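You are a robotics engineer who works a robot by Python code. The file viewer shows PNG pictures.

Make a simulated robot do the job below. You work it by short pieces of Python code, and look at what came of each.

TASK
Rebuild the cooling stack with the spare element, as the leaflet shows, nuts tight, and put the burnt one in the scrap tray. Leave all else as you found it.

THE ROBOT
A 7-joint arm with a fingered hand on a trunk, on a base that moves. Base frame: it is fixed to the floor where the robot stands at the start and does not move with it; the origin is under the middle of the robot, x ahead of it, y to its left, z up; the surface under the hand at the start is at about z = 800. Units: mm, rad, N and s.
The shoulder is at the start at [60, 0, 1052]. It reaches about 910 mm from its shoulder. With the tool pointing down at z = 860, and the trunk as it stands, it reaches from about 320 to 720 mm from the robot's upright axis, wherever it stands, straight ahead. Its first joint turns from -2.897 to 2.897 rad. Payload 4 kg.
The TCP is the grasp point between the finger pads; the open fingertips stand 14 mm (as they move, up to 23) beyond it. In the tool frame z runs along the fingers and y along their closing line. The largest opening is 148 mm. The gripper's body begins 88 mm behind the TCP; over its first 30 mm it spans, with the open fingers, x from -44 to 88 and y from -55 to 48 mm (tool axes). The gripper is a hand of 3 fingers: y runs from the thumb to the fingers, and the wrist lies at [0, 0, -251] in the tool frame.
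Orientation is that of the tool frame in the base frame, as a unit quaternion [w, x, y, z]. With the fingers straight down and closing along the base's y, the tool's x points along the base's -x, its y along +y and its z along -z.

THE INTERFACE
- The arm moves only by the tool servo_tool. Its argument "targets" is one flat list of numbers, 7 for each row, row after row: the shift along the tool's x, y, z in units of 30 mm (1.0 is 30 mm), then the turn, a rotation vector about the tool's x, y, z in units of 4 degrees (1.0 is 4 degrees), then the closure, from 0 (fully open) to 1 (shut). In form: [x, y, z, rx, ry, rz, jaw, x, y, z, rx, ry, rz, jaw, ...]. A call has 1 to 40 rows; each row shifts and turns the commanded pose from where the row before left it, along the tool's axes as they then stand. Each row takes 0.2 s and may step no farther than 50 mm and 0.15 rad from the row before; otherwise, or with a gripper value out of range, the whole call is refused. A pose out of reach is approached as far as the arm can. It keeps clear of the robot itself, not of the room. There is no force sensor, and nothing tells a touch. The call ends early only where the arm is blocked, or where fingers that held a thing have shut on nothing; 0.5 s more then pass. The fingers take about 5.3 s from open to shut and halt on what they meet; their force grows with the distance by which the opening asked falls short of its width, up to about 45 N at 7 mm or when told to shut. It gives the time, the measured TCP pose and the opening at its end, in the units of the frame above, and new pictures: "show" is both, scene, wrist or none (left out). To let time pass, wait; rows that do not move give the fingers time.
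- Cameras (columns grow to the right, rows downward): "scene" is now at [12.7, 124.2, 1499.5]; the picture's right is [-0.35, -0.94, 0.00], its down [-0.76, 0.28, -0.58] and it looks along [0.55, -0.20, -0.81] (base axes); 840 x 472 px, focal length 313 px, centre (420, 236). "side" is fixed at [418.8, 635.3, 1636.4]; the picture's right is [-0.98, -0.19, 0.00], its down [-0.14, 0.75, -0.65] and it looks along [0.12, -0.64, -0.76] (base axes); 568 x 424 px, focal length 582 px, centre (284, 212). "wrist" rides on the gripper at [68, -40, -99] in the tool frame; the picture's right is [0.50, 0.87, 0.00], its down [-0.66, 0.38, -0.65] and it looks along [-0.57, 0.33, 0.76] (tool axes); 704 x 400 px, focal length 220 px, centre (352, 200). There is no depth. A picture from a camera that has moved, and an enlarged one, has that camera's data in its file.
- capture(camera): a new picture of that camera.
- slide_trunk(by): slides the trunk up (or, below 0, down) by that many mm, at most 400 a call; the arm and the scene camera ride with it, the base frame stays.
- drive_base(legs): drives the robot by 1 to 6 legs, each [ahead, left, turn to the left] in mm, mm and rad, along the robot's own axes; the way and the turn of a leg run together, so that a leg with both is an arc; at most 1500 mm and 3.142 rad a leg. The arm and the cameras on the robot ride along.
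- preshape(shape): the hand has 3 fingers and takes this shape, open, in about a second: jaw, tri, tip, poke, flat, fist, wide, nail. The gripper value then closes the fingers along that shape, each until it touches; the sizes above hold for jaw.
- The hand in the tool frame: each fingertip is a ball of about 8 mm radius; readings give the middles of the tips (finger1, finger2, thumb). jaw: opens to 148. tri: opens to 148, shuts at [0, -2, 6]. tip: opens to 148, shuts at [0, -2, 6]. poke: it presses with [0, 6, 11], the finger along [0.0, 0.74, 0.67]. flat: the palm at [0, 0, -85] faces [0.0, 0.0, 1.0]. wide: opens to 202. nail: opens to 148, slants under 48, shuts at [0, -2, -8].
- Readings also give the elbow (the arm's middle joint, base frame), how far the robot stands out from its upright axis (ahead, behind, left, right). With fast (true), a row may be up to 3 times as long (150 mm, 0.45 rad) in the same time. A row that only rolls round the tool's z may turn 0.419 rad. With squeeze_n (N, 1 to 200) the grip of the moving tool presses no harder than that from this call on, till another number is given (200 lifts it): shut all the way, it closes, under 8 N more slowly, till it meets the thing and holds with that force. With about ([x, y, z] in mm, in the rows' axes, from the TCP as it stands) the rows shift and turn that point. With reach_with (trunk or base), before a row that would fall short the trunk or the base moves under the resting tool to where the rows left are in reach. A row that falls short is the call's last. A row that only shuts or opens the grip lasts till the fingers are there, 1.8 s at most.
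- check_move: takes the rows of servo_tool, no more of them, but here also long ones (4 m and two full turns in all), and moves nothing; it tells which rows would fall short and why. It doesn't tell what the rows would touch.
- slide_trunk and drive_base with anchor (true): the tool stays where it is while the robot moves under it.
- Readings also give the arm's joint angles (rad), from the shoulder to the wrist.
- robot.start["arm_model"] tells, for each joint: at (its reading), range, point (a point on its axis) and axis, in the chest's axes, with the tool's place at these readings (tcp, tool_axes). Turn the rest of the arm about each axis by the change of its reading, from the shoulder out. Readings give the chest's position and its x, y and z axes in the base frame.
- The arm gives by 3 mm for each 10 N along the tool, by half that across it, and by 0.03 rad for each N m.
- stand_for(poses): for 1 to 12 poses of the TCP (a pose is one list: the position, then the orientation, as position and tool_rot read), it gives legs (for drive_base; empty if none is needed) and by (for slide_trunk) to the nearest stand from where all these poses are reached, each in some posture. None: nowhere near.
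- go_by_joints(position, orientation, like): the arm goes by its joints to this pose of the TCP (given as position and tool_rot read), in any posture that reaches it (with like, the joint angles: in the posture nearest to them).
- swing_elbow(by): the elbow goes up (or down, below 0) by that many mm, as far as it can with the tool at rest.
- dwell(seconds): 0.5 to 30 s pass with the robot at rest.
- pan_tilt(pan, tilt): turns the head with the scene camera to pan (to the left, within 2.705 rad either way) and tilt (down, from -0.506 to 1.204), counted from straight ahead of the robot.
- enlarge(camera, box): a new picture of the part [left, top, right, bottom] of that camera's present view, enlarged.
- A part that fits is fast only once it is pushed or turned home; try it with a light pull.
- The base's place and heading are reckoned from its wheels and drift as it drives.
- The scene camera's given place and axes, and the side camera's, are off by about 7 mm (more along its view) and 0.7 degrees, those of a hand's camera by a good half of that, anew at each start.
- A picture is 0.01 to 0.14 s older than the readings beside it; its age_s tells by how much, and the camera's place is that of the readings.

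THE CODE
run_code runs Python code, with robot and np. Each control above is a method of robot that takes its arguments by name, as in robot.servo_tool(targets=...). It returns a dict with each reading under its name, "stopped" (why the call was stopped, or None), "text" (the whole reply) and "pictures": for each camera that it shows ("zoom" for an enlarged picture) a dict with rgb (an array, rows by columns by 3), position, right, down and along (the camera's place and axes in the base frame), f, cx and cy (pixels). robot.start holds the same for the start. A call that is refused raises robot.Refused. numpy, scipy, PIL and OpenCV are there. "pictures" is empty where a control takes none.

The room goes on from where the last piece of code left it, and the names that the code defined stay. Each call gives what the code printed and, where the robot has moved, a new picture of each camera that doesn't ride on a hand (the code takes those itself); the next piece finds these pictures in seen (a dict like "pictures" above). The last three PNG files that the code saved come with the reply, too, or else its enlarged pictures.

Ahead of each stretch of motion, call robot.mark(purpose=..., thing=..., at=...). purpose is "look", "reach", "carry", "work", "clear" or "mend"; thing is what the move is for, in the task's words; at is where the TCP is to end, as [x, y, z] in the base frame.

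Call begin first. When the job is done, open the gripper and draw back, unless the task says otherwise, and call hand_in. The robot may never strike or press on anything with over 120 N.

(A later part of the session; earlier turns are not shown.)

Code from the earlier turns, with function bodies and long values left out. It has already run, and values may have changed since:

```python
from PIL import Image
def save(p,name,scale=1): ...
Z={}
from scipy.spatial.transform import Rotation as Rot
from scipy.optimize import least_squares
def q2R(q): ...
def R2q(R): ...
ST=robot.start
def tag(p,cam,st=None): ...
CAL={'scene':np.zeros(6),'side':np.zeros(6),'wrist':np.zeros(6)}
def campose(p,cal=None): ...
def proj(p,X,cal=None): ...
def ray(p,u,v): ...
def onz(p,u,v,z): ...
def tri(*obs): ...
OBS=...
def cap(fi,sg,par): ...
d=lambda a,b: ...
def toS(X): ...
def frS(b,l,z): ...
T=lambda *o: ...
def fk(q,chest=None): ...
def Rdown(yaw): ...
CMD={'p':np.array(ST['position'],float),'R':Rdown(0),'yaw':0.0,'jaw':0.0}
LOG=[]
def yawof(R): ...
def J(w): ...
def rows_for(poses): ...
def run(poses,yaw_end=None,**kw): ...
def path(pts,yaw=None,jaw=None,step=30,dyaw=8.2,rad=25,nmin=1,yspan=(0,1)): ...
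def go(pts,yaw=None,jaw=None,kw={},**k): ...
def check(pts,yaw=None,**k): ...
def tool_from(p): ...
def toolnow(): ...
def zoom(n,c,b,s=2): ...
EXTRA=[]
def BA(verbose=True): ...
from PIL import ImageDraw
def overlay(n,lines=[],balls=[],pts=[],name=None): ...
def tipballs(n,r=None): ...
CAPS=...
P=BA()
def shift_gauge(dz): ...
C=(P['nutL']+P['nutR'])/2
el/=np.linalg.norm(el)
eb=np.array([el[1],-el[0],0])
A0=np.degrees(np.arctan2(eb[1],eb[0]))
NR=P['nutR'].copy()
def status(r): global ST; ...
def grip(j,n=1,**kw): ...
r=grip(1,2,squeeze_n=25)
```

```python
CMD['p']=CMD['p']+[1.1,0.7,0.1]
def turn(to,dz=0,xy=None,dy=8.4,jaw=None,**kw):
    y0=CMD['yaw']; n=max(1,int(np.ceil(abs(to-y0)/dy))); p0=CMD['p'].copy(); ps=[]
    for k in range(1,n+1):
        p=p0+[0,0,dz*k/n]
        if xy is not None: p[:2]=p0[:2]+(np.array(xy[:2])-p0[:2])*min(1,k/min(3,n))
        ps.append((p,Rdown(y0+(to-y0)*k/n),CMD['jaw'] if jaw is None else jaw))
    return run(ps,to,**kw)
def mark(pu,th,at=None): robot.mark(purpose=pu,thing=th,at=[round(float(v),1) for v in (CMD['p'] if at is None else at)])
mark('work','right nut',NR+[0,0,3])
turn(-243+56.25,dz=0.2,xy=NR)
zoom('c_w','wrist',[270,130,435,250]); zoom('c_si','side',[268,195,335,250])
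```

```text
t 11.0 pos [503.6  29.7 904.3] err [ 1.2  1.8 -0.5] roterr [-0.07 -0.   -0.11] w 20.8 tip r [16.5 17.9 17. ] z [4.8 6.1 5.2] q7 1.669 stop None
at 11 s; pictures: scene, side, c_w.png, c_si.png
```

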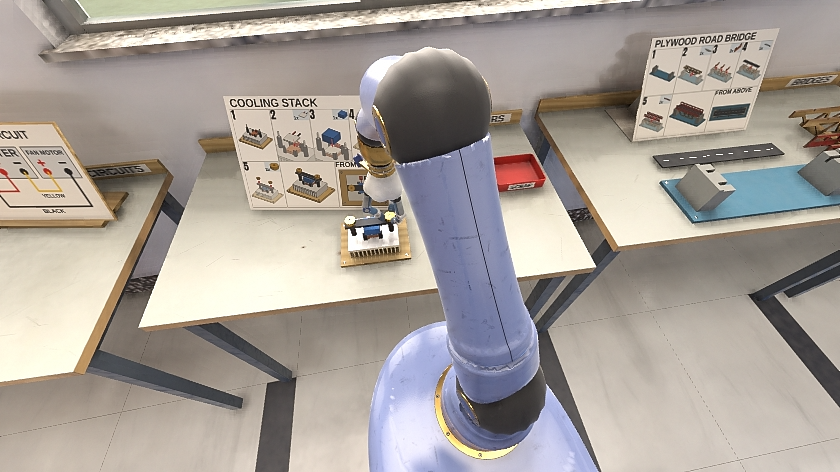

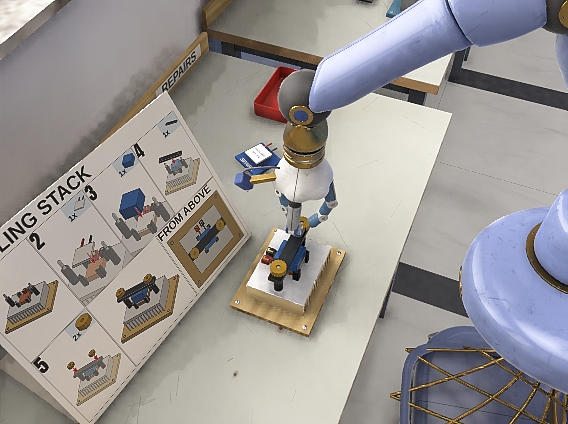

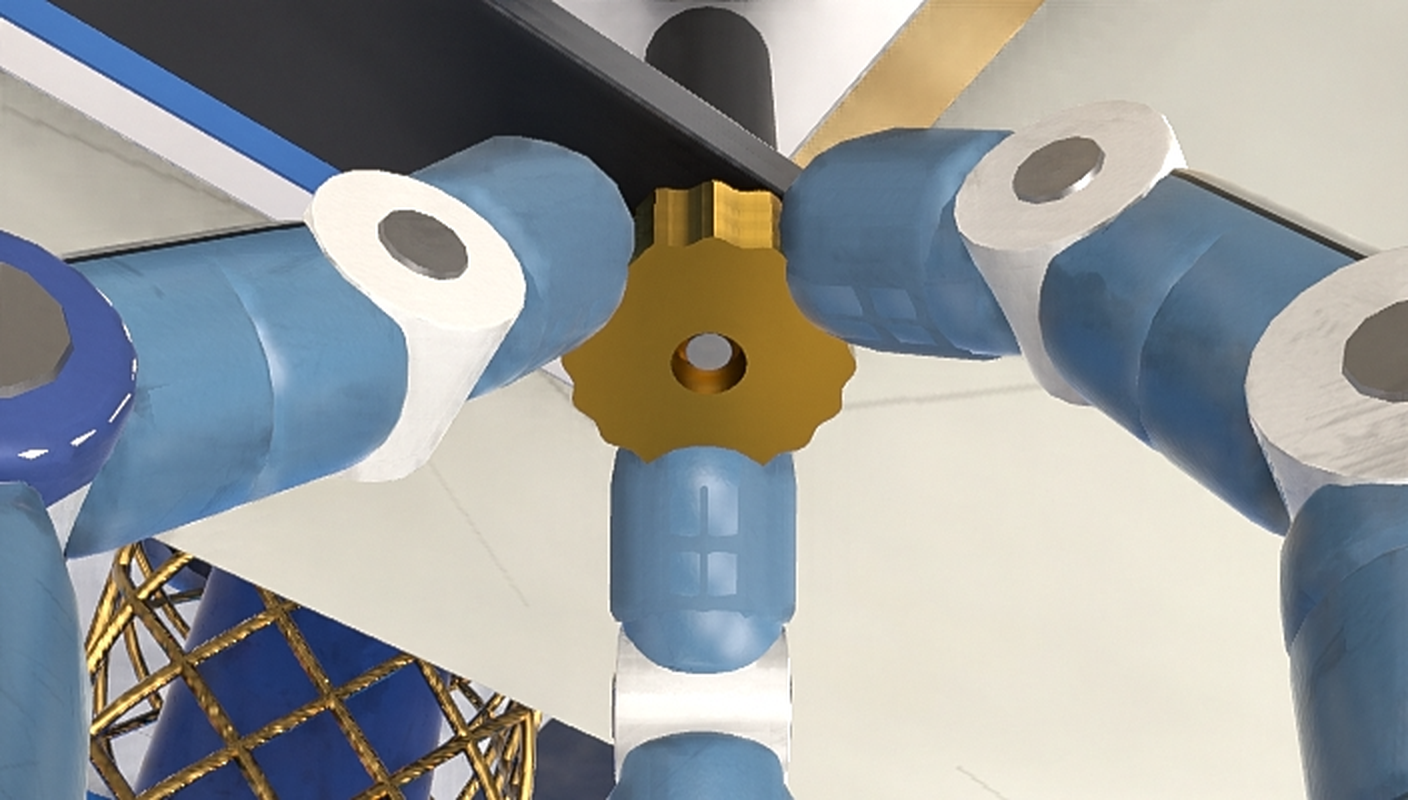

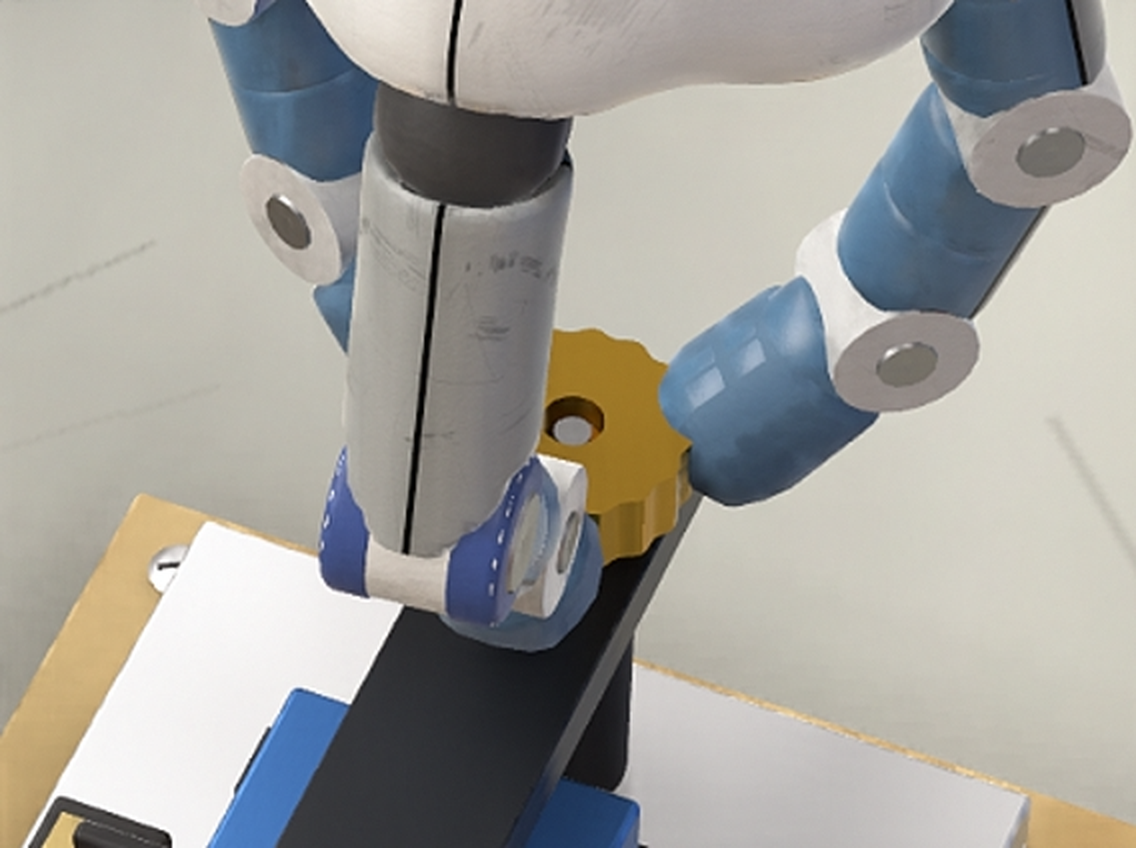

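```python
print(ST['joints allow a turn about the tool\'s z of'] if 'joints allow a turn about the tool\'s z of' in ST else ST['text'])
try:
    r=turn(80,dz=0.8,dy=20)
except robot.Refused as e:
    print('refused',e); r=turn(80,dz=0.8)
print(r['text'])
zoom('c_w','wrist',[270,130,435,250]); zoom('c_si','side',[268,195,335,250])
```

```text
[2.094, -5.585]
t 14.4 pos [503.8  26.4 904.9] err [ 1.4 -1.5 -0.7] roterr [-0.03  0.04  0.41] w 20.8 tip r [16.  17.9 15.9] z [4.5 5.6 5.2] q7 -2.48 stop None
time_s: 14.4
position: [503.2, 26.2, 906.8]
tool_rot: [0.0, -0.645, 0.764, -0.001]
grip_width: 20.8
shape: jaw
fingertips: [[13.2, 9.0, 4.5], [-15.5, 9.0, 5.6], [-0.2, -15.9, 5.2]]
joint angles: [0.583, 0.579, 0.84, 1.85, -0.527, 0.949, -2.48]
elbow: [247.4, -90.3, 1318.5]
joints allow a turn about the tool's z of: [6.283, -0.873]
trunk travel left (down, up): [-487.0, 103.0]
robot x, y, heading: [3.2, -1.2, -0.003]
stands out: [566.0, 285.0, 315.0, 261.0]
chest position: [1.1, -0.3, 1051.7]
chest axes: [[1.0, 0.0, -0.0007], [0.0, 1.0, 0.0001], [0.0007, -0.0001, 1.0]]
head pan, tilt: [-0.354, 0.949]
at 14 s; pictures: scene, side, c_w.png, c_si.png
```

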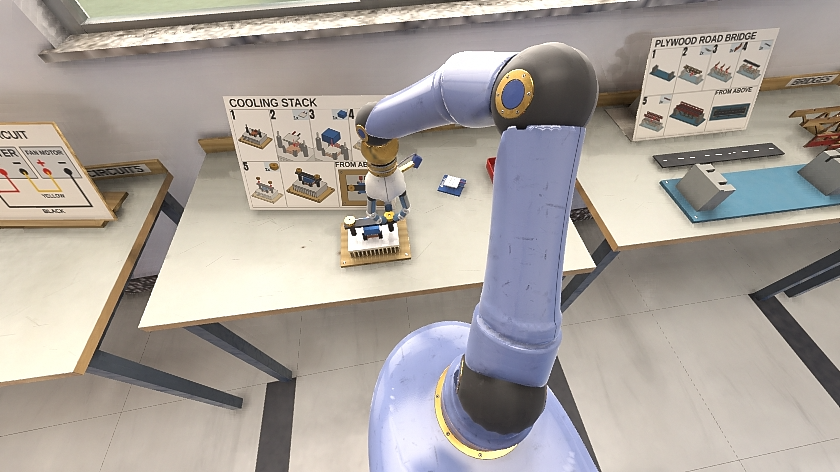

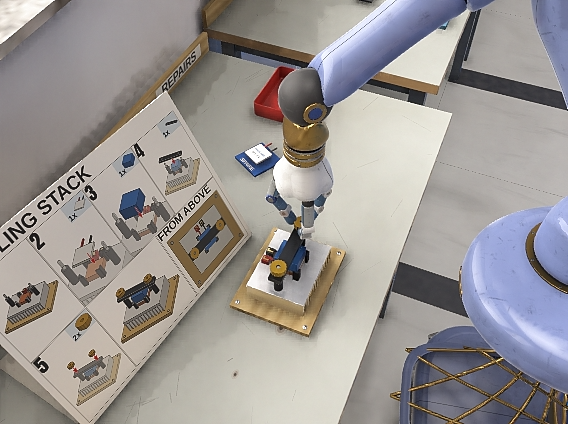

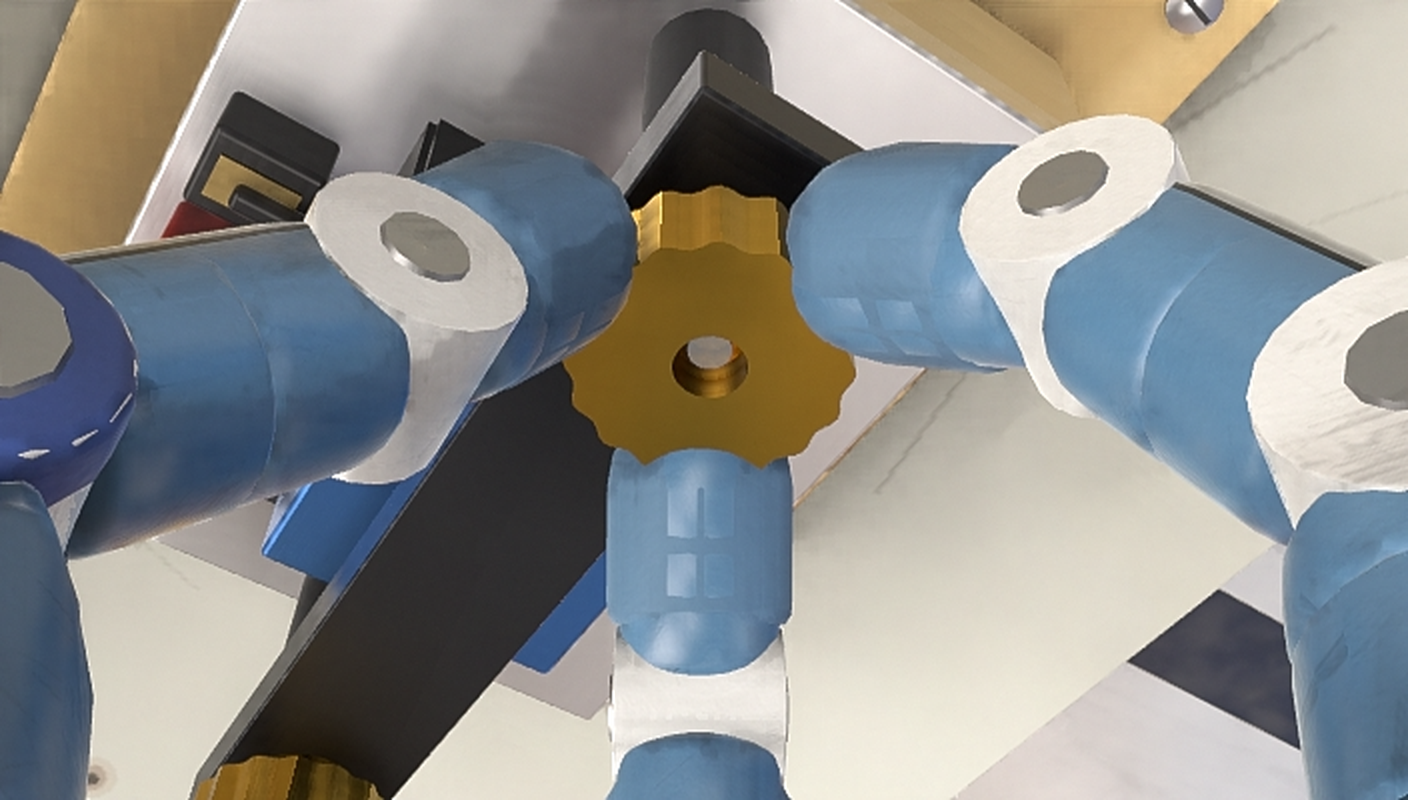

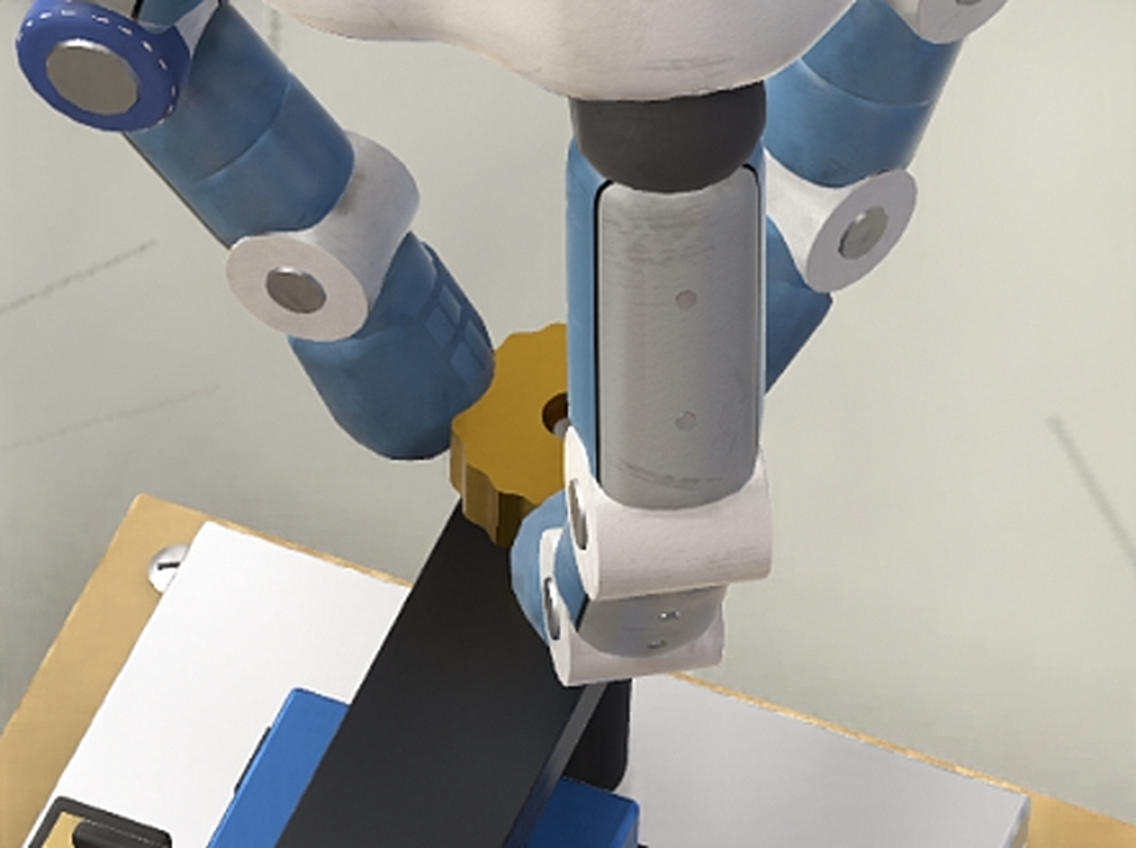

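```python
def rollrows(p0,y0,y1,jaw,p1=None,dy=22.6):
    n=max(1,int(np.ceil(abs(y1-y0)/dy))); p1=p0 if p1 is None else p1
    return [(p0+(p1-p0)*k/n,Rdown(y0+(y1-y0)*k/n),jaw) for k in range(1,n+1)]
def rewind(to,p1,w=35):
    p0=CMD['p'].copy()
    return run([(p0,CMD['R'],J(w))]+rollrows(p0,CMD['yaw'],to,J(w),np.array(p1,float)),to)
mark('work','right nut',NR+[0,0,5])
rewind(-260,NR+[0,0,3.4])
zoom('d_si','side',[268,195,335,250]); zoom('d_w','wrist',[270,130,435,250])
grip(1,1,squeeze_n=15)
run(rollrows(CMD['p'].copy(),-260,100,1,CMD['p']+[0,0,2.0]),100)
zoom('e_w','wrist',[270,130,435,250])
```

```text
t 19.1 pos [502.3  27.2 906.1] err [-0.1 -0.7  0.9] roterr [ 0.02  0.19 -0.12] w 36.7 tip r [25.2 24.6 25.7] z [4.8 5.8 5. ] q7 2.806 stop None
t 21.2 pos [501.8  27.7 906.2] err [-0.5 -0.2  1. ] roterr [0.11 0.33 0.12] w 22.4 tip r [17.1 18.7 19.1] z [4.9 5.9 4. ] q7 2.803 stop None
t 24.8 pos [501.3  26.1 908.6] err [-1.1 -1.8  1.4] roterr [0.01 0.28 0.11] w 21.6 tip r [16.1 17.1 18.2] z [4.6 5.7 4.9] q7 -2.789 stop None
at 25 s; pictures: scene, side, d_si.png, d_w.png, e_w.png
```

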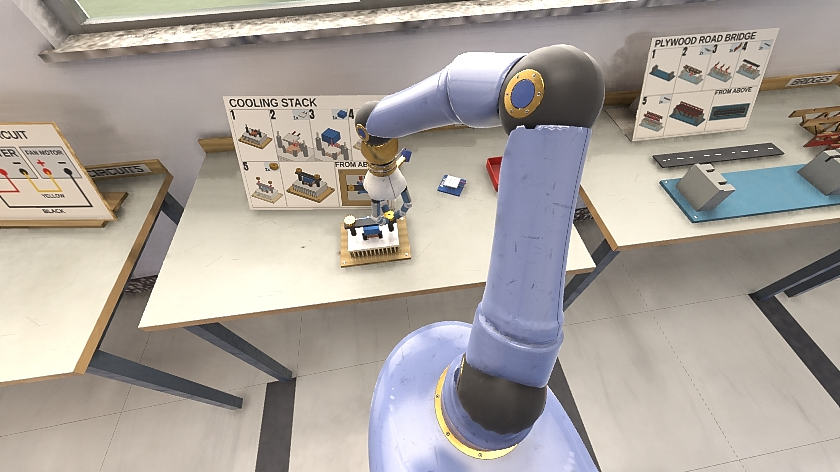

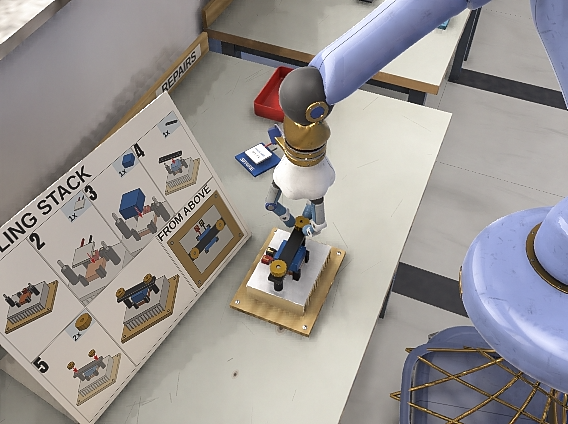

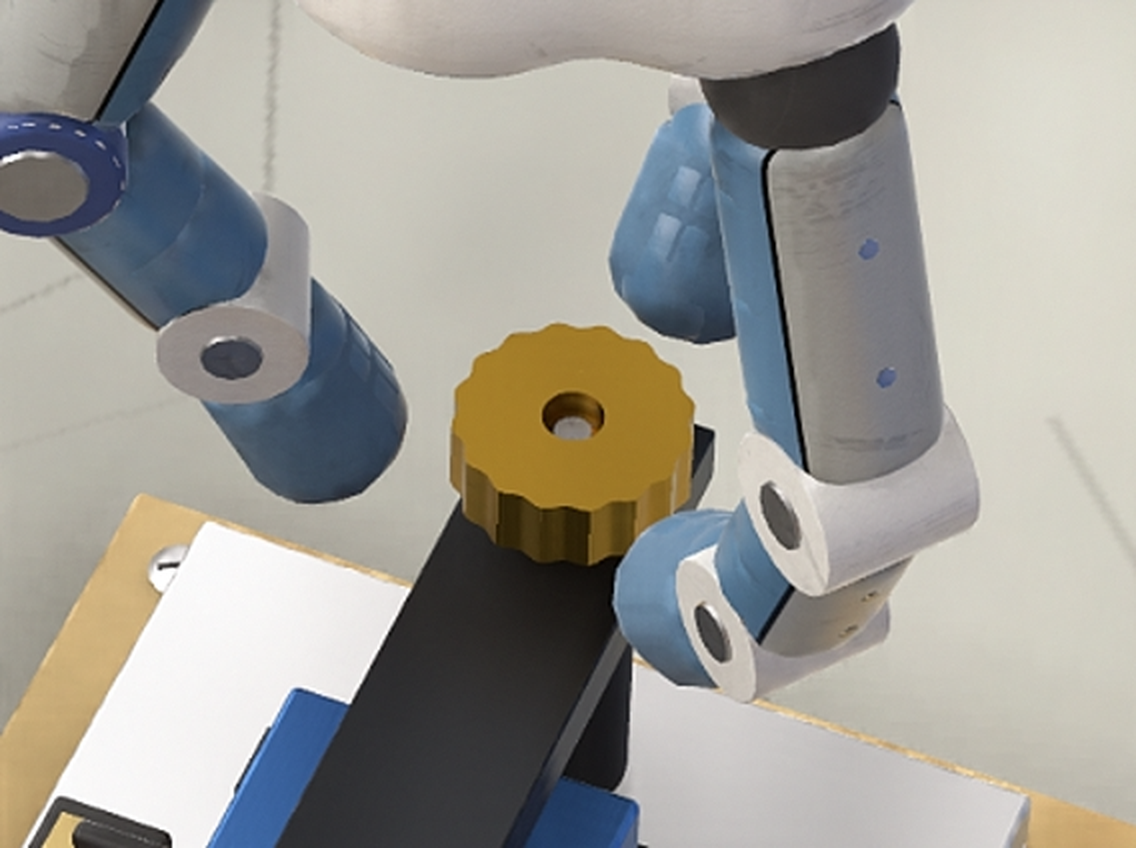

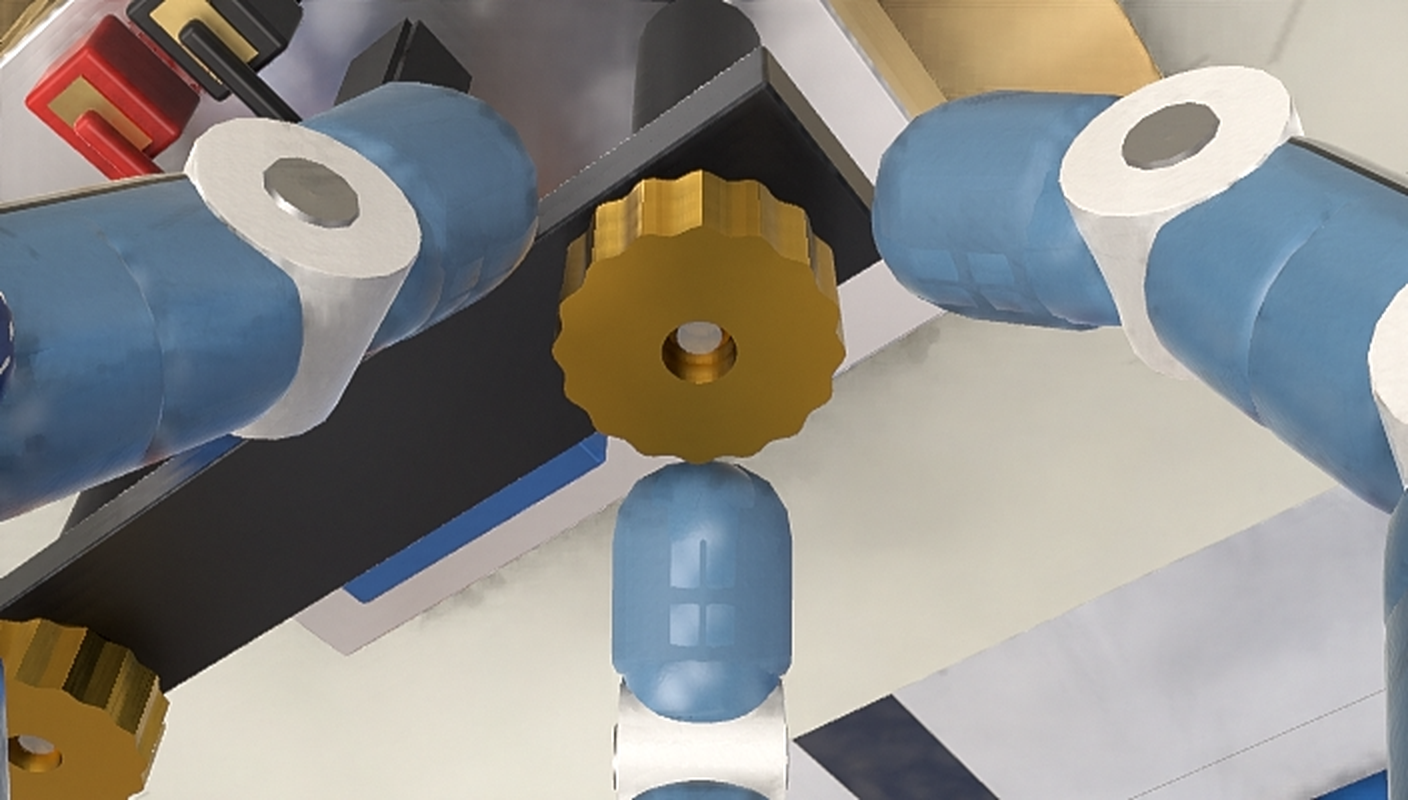

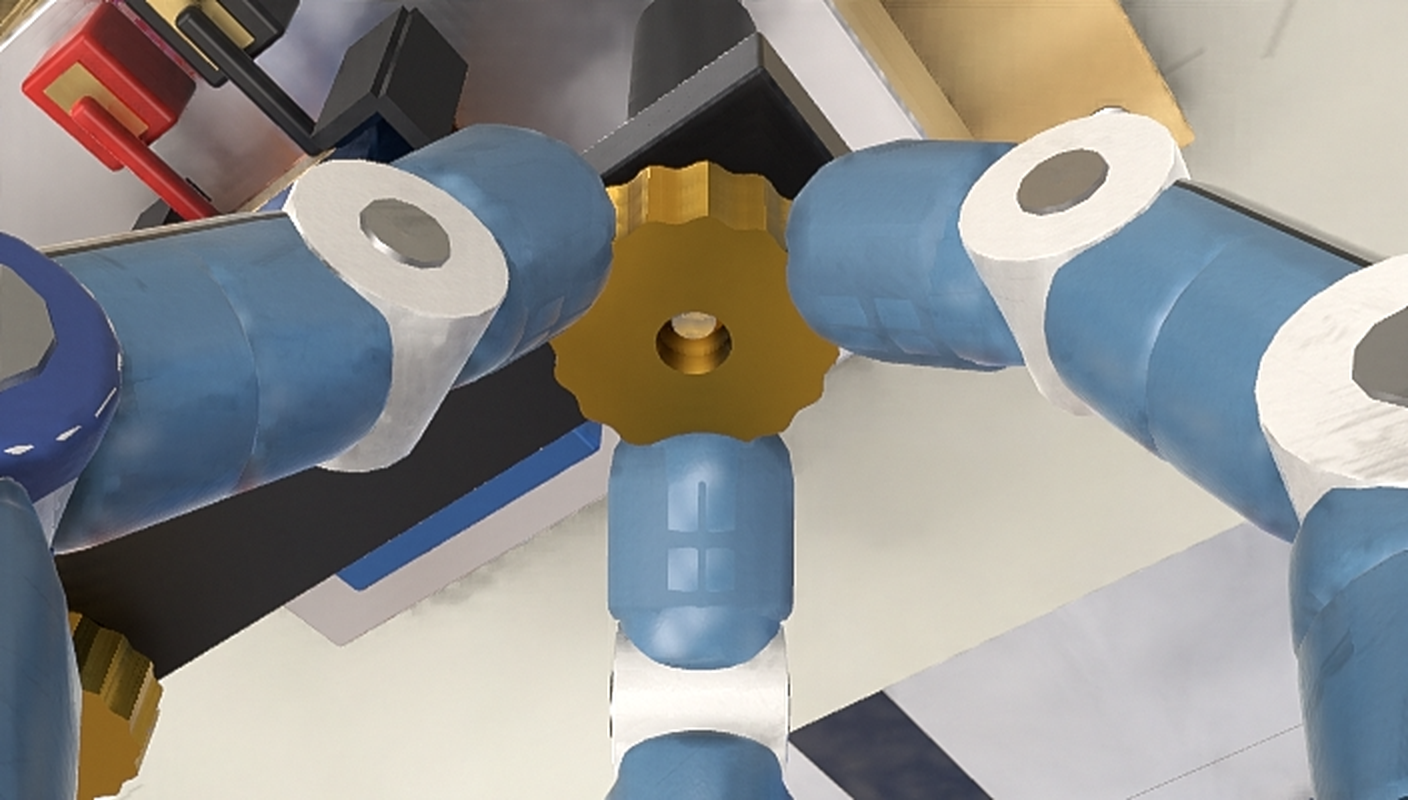

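```python
from scipy import ndimage as ndi
def samp(p,uv):
    im=p['rgb'].astype(float); uv=np.asarray(uv)/p['s']-0.5
    return np.stack([ndi.map_coordinates(im[...,c],[uv[...,1],uv[...,0]],order=1,mode='nearest') for c in range(3)],-1)
def nut_height(p,N,zr=(-2,14)):
    """height of the nut's top over its tight place, from the rim of its bore"""
    if isinstance(p,str): p=Z[p]
    a=np.linspace(0,2*np.pi,48,endpoint=False); ring=np.stack([np.cos(a),np.sin(a),0*a],1); best=(-1,0,0)
    for dz in np.arange(zr[0],zr[1],0.05):
        for dx in (-0.4,-0.2,0,0.2,0.4):
            c=N+[0,0,dz]+dx*np.array(p['right']); o=samp(p,proj(p,c+3.65*ring)); i=samp(p,proj(p,c+2.95*ring))
            sc=np.minimum(np.abs(o-i).sum(1),150).mean()-o.std(0).sum()
            if sc>best[0]: best=(sc,dz,dx)
    return np.round(best,2)
print(nut_height('b_si',NR),nut_height('d_si',NR))
BR_=[268,195,335,250]
h=nut_height(zoom('e_si','side',BR_),NR); print(h)
def unscrew(N,h,box,y0=-260,y1=100,pull=2.4):
    rewind(y0,N+[0,0,1.9+h]); a=nut_height(zoom('d_si','side',box),N)
    grip(1,1,squeeze_n=18)
    run(rollrows(CMD['p'].copy(),y0,y1,1,CMD['p']+[0,0,pull]),y1)
    b=nut_height(zoom('e_si','side',box),N); zoom('e_w','wrist',[270,130,435,250]); print('height before',a,'after',b); return a[1],b[1]
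h0,h=unscrew(NR,h[1],BR_)
```

```text
[118.88  -0.25   0.2 ] [117.22   0.65   0.  ]
[119.55   1.6    0.  ]
t 29.9 pos [502.5  26.8 906.1] err [ 0.1 -1.1  0.8] roterr [0.16 0.07 0.2 ] w 36.1 tip r [25.7 26.1 25.2] z [6.4 6.  6. ] q7 2.794 stop None
t 31.2 pos [503.3  26.9 906.2] err [ 0.9 -1.   0.9] roterr [0.24 0.08 0.31] w 19.7 tip r [17.  18.3 17.3] z [6.  5.5 5.1] q7 2.793 stop None
t 34.9 pos [501.6  27.7 907.5] err [-0.8 -0.2 -0.1] roterr [ 0.15  0.1  -0.09] w 19.6 tip r [15.4 17.4 18.1] z [5.6 5.9 5.5] q7 -2.789 stop None
height before [115.15   1.6    0.  ] after [131.56   2.65   0.  ]
at 35 s; pictures: scene, side, d_si.png, e_si.png, e_w.png
```

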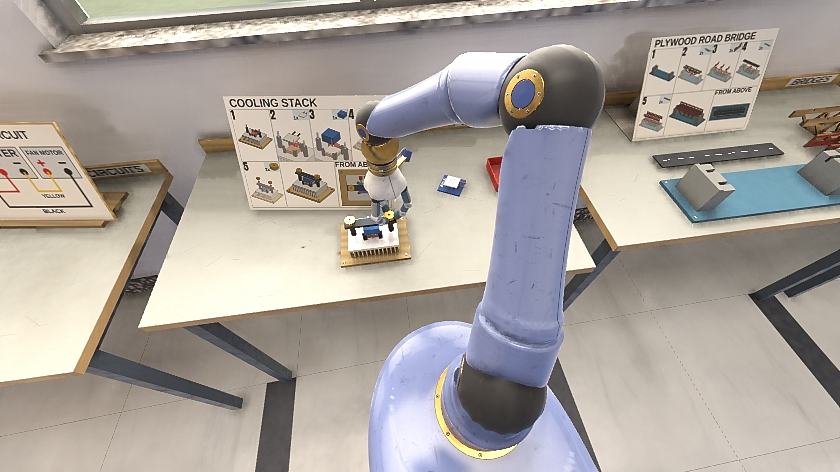

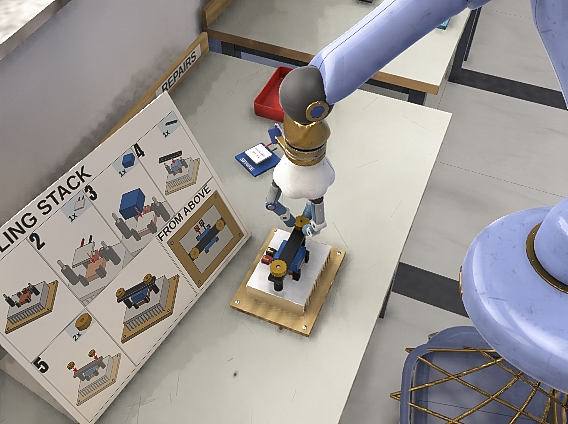

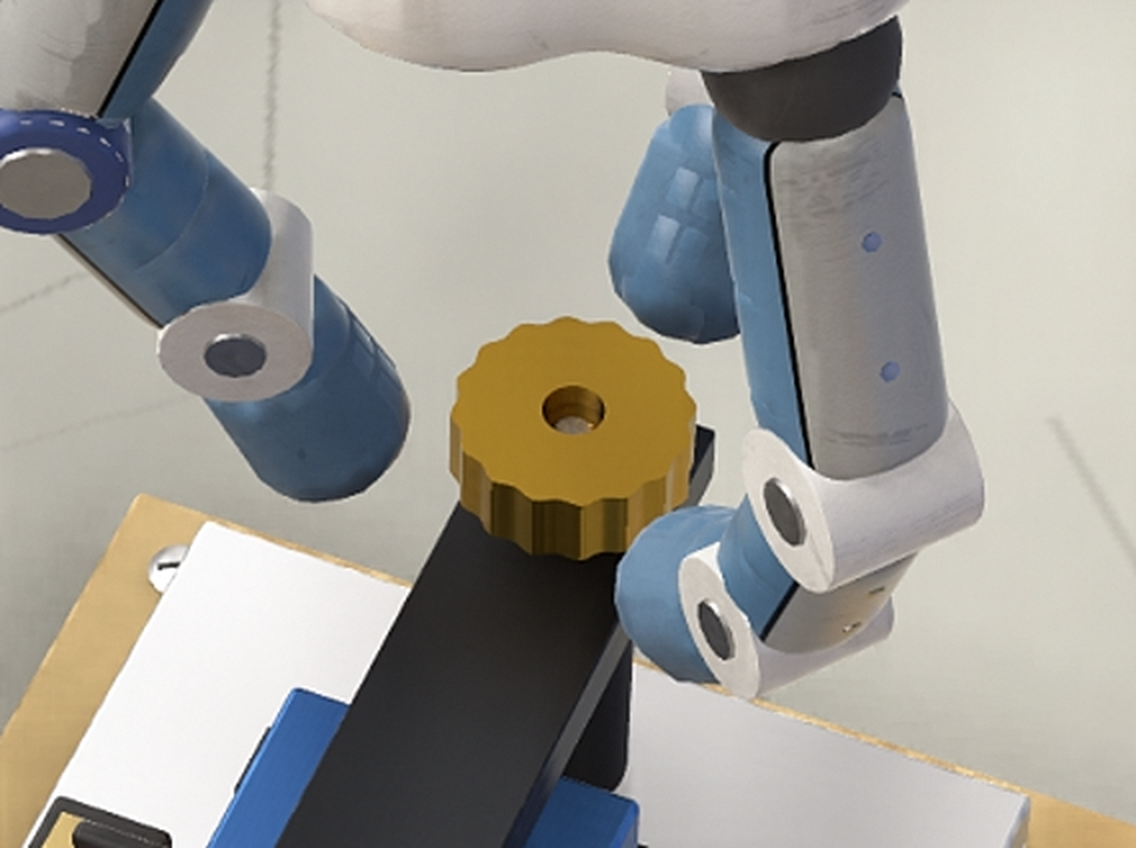

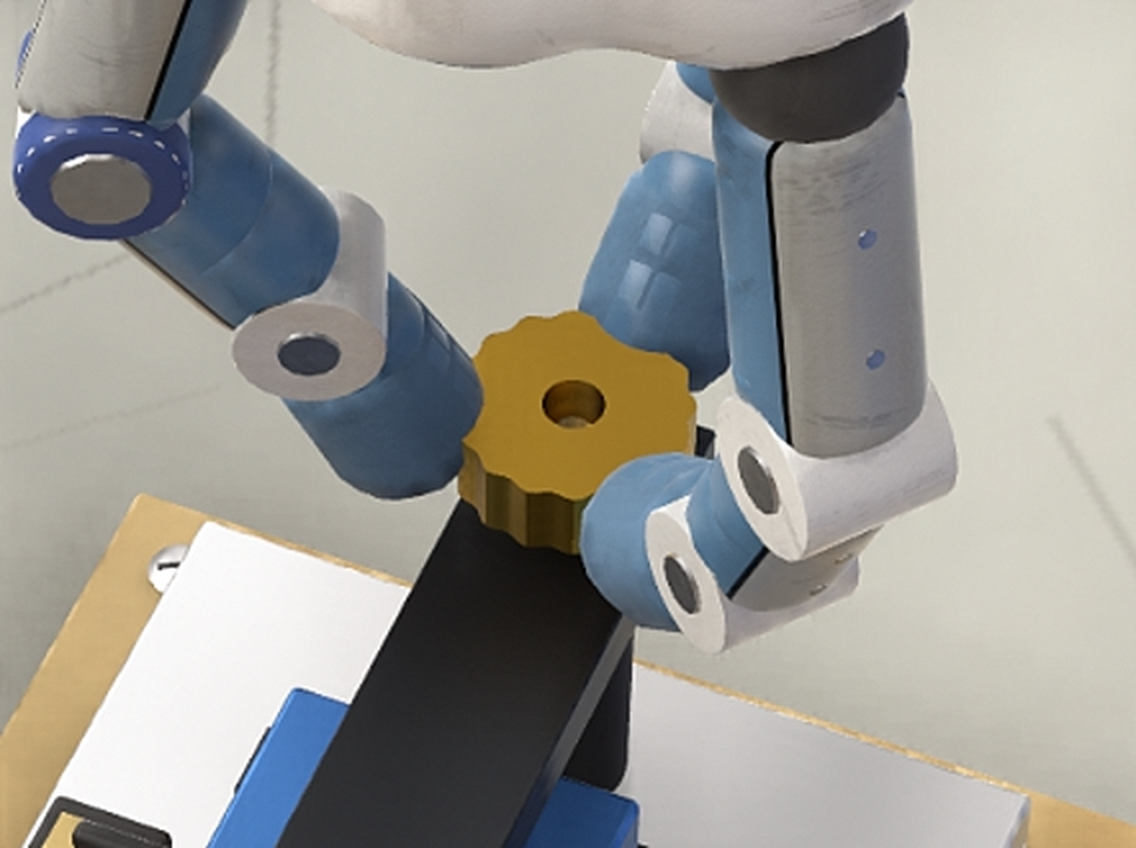

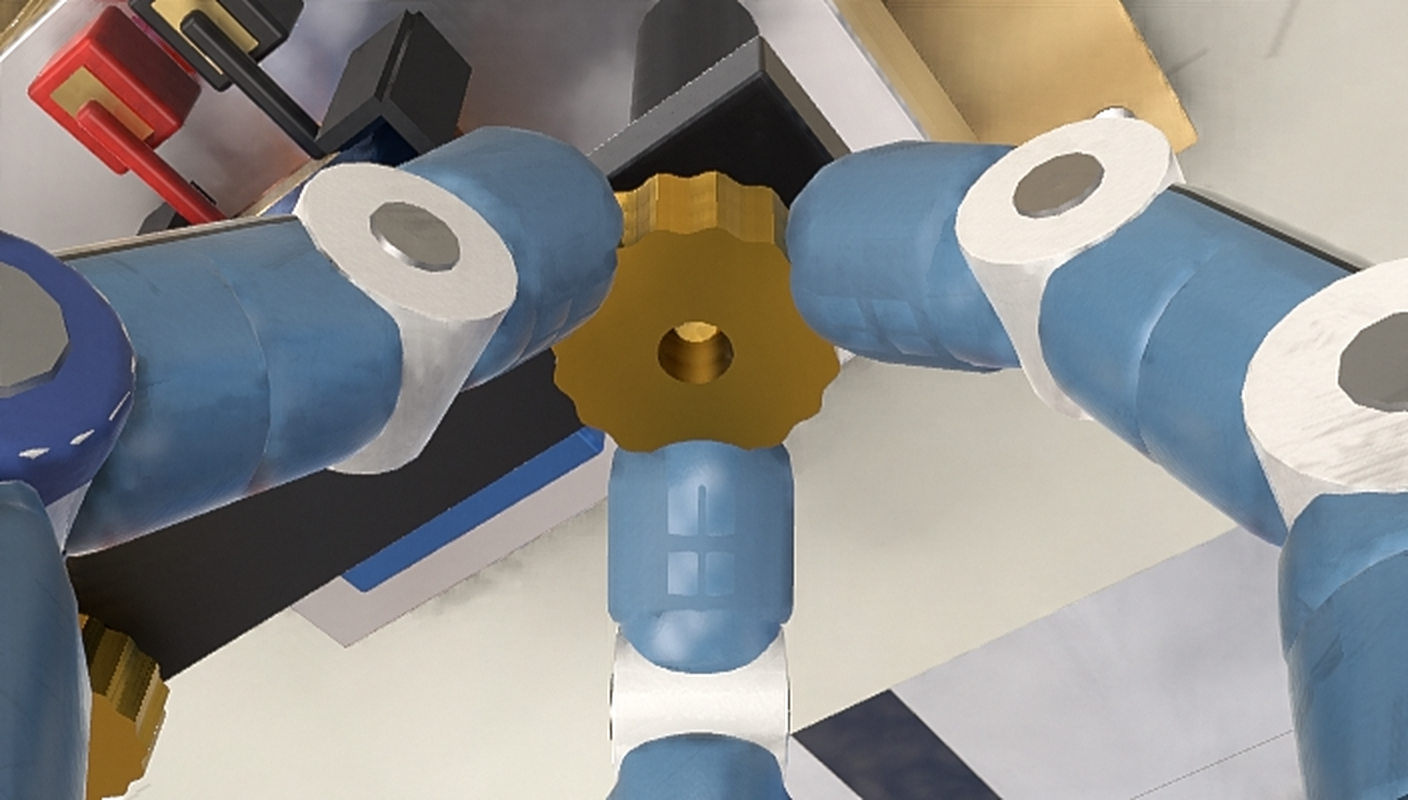

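```python
for k in range(3):
    hp=h
    h0,h=unscrew(NR,h,BR_)
    if abs(h-h0-1)>0.3 or abs(h0-hp)>0.3: break
```

```text
t 39.6 pos [502.   27.1 904.8] err [-0.3 -0.8 -1.6] roterr [ 0.    0.09 -0.16] w 36.1 tip r [25.6 25.2 25.1] z [6.7 5.4 4.7] q7 2.801 stop None
t 41.1 pos [503.9  27.9 906.1] err [ 1.5 -0.  -0.2] roterr [-0.    0.02  0.1 ] w 23.2 tip r [16.5 18.  17.6] z [4.6 4.7 5.2] q7 2.798 stop None
t 44.7 pos [502.2  27.2 907.1] err [-0.2 -0.7 -1.7] roterr [-0.06  0.15  0.14] w 22.7 tip r [15.8 18.  17.6] z [4.2 4.9 5.2] q7 -2.793 stop None
height before [131.73   2.65   0.  ] after [137.76   3.75   0.  ]
t 49.4 pos [502.   27.  906.4] err [-0.4 -0.9 -1.1] roterr [ 0.04  0.13 -0.21] w 34.4 tip r [25.3 25.5 25.2] z [6.3 6.2 6.6] q7 2.798 stop None
t 50.6 pos [503.9  28.  906.6] err [ 1.5  0.1 -0.8] roterr [0.02 0.03 0.19] w 19.6 tip r [16.6 17.6 16.9] z [5.1 5.3 6.2] q7 2.791 stop None
t 54.3 pos [502.7  27.4 908.7] err [ 0.3 -0.5 -1.1] roterr [0.03 0.19 0.12] w 19.5 tip r [16.1 17.6 17.3] z [5.5 5.3 6.1] q7 -2.787 stop None
height before [136.13   3.7    0.  ] after [135.01   6.9   -0.2 ]
at 54 s; pictures: scene, side, d_si.png, e_si.png, e_w.png
```

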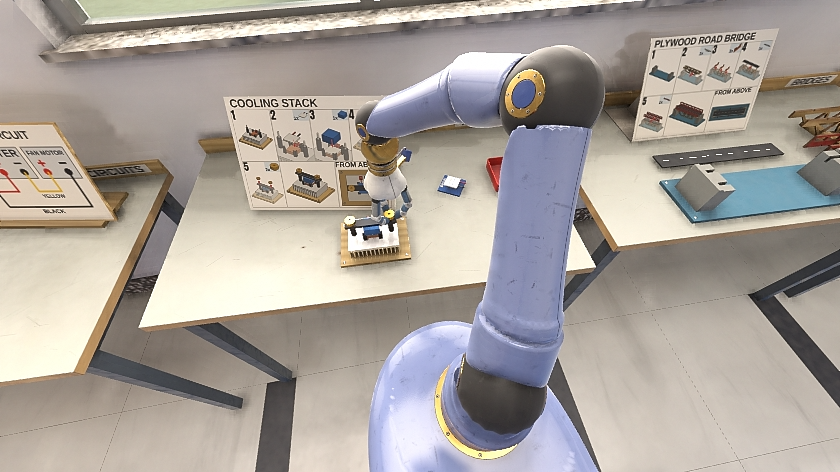

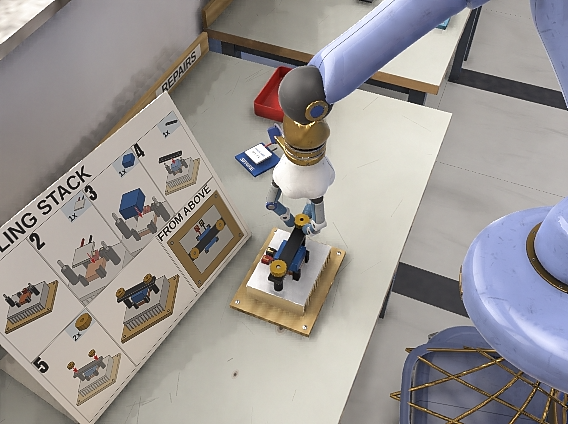

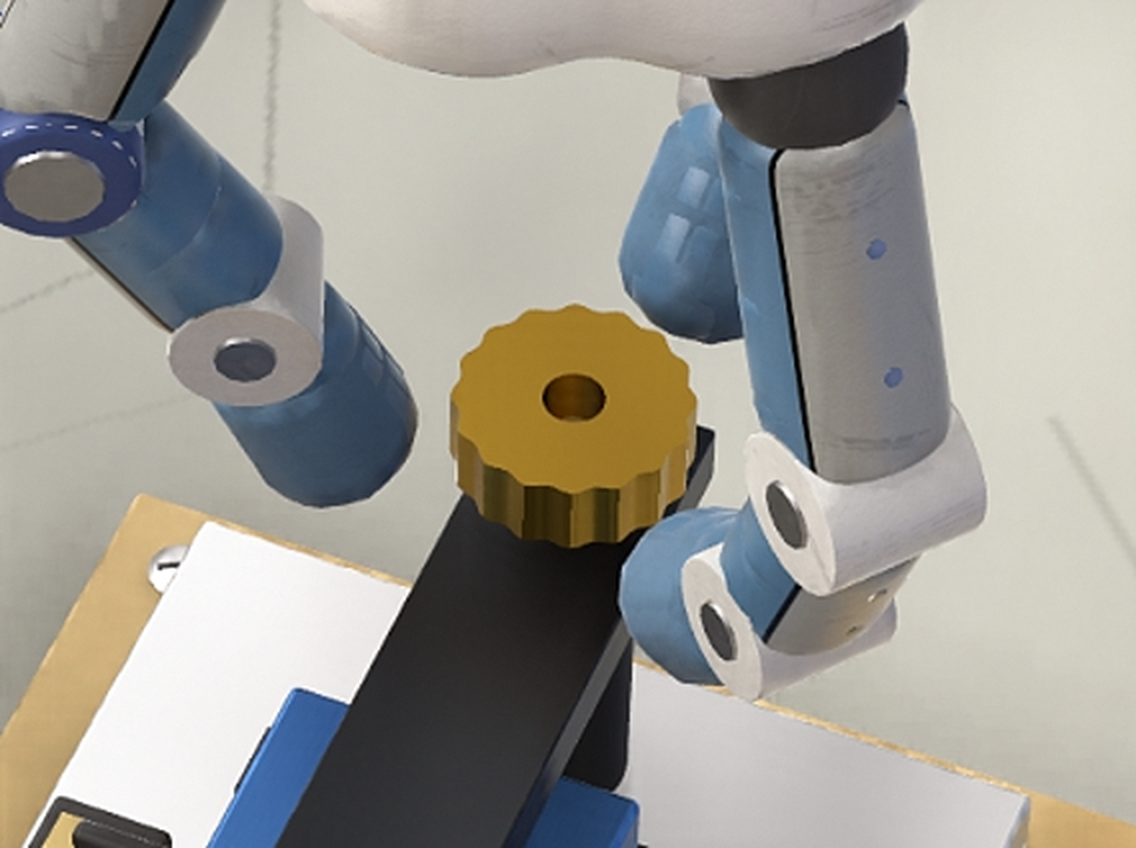

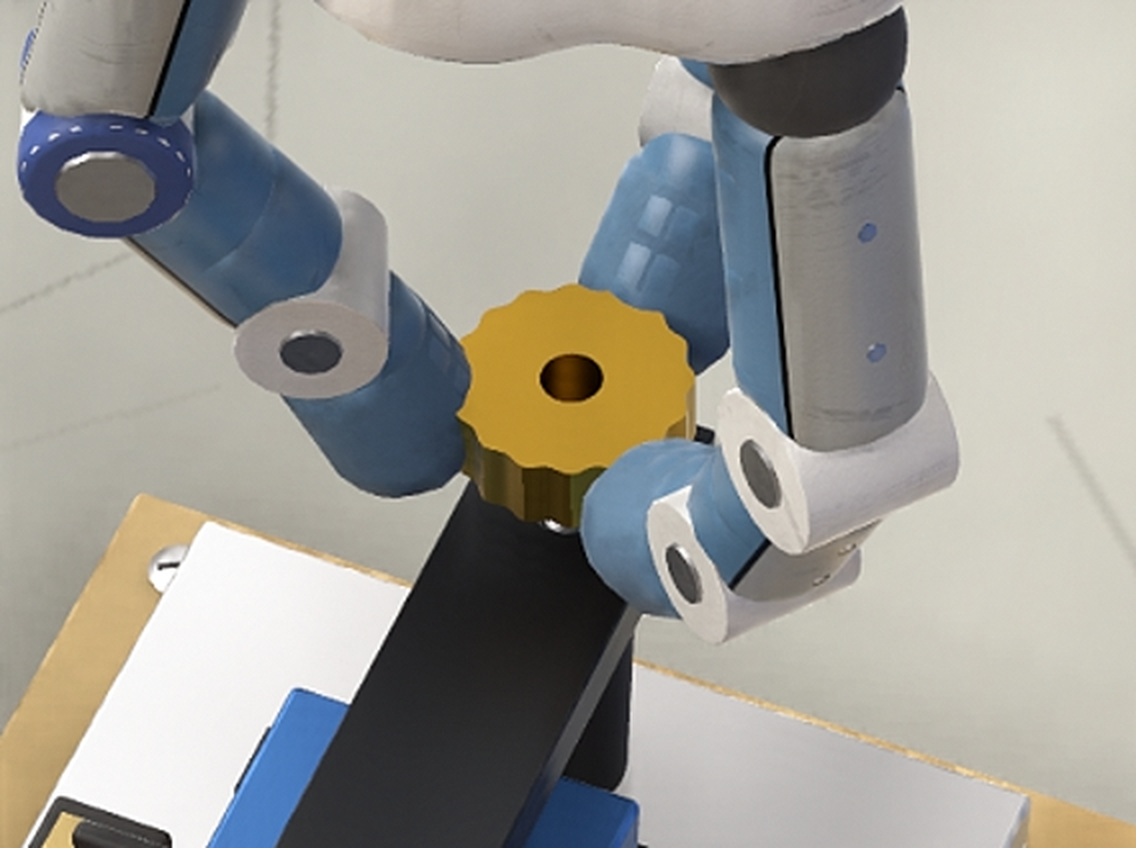

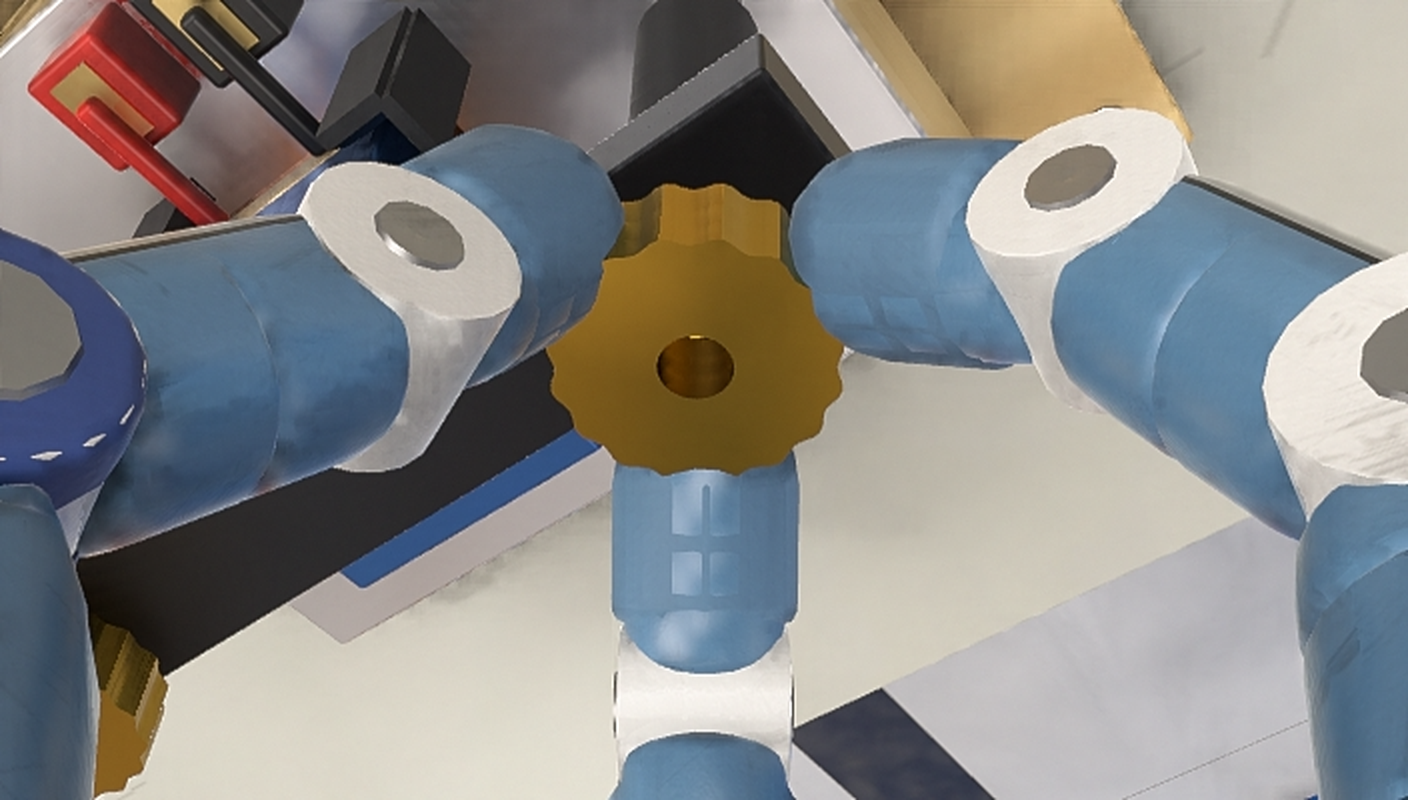

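```python
def anchor():
    p,R=toolnow(); CMD['p']=p.copy()
anchor()
SR=frS(10,-150,800)
mark('carry','right nut',SR+[0,0,15])
go([CMD['p']+[0,0,14]],step=6)
zoom('f_si','side',BR_); print(nut_height('f_si',NR,(10,28)))
zoom('f_sc','scene',[372,195,412,235])
```

```text
t 55.5 pos [502.6  26.9 922.6] err [-0.1 -0.5 -0.1] roterr [ 0.11  0.02 -0.07] w 17.2 tip r [8.6 9.4 8.7] z [2.9 1.9 1.7] q7 -2.801 stop None
[-1  0  0]
at 55 s; pictures: scene, side, f_si.png, f_sc.png
```

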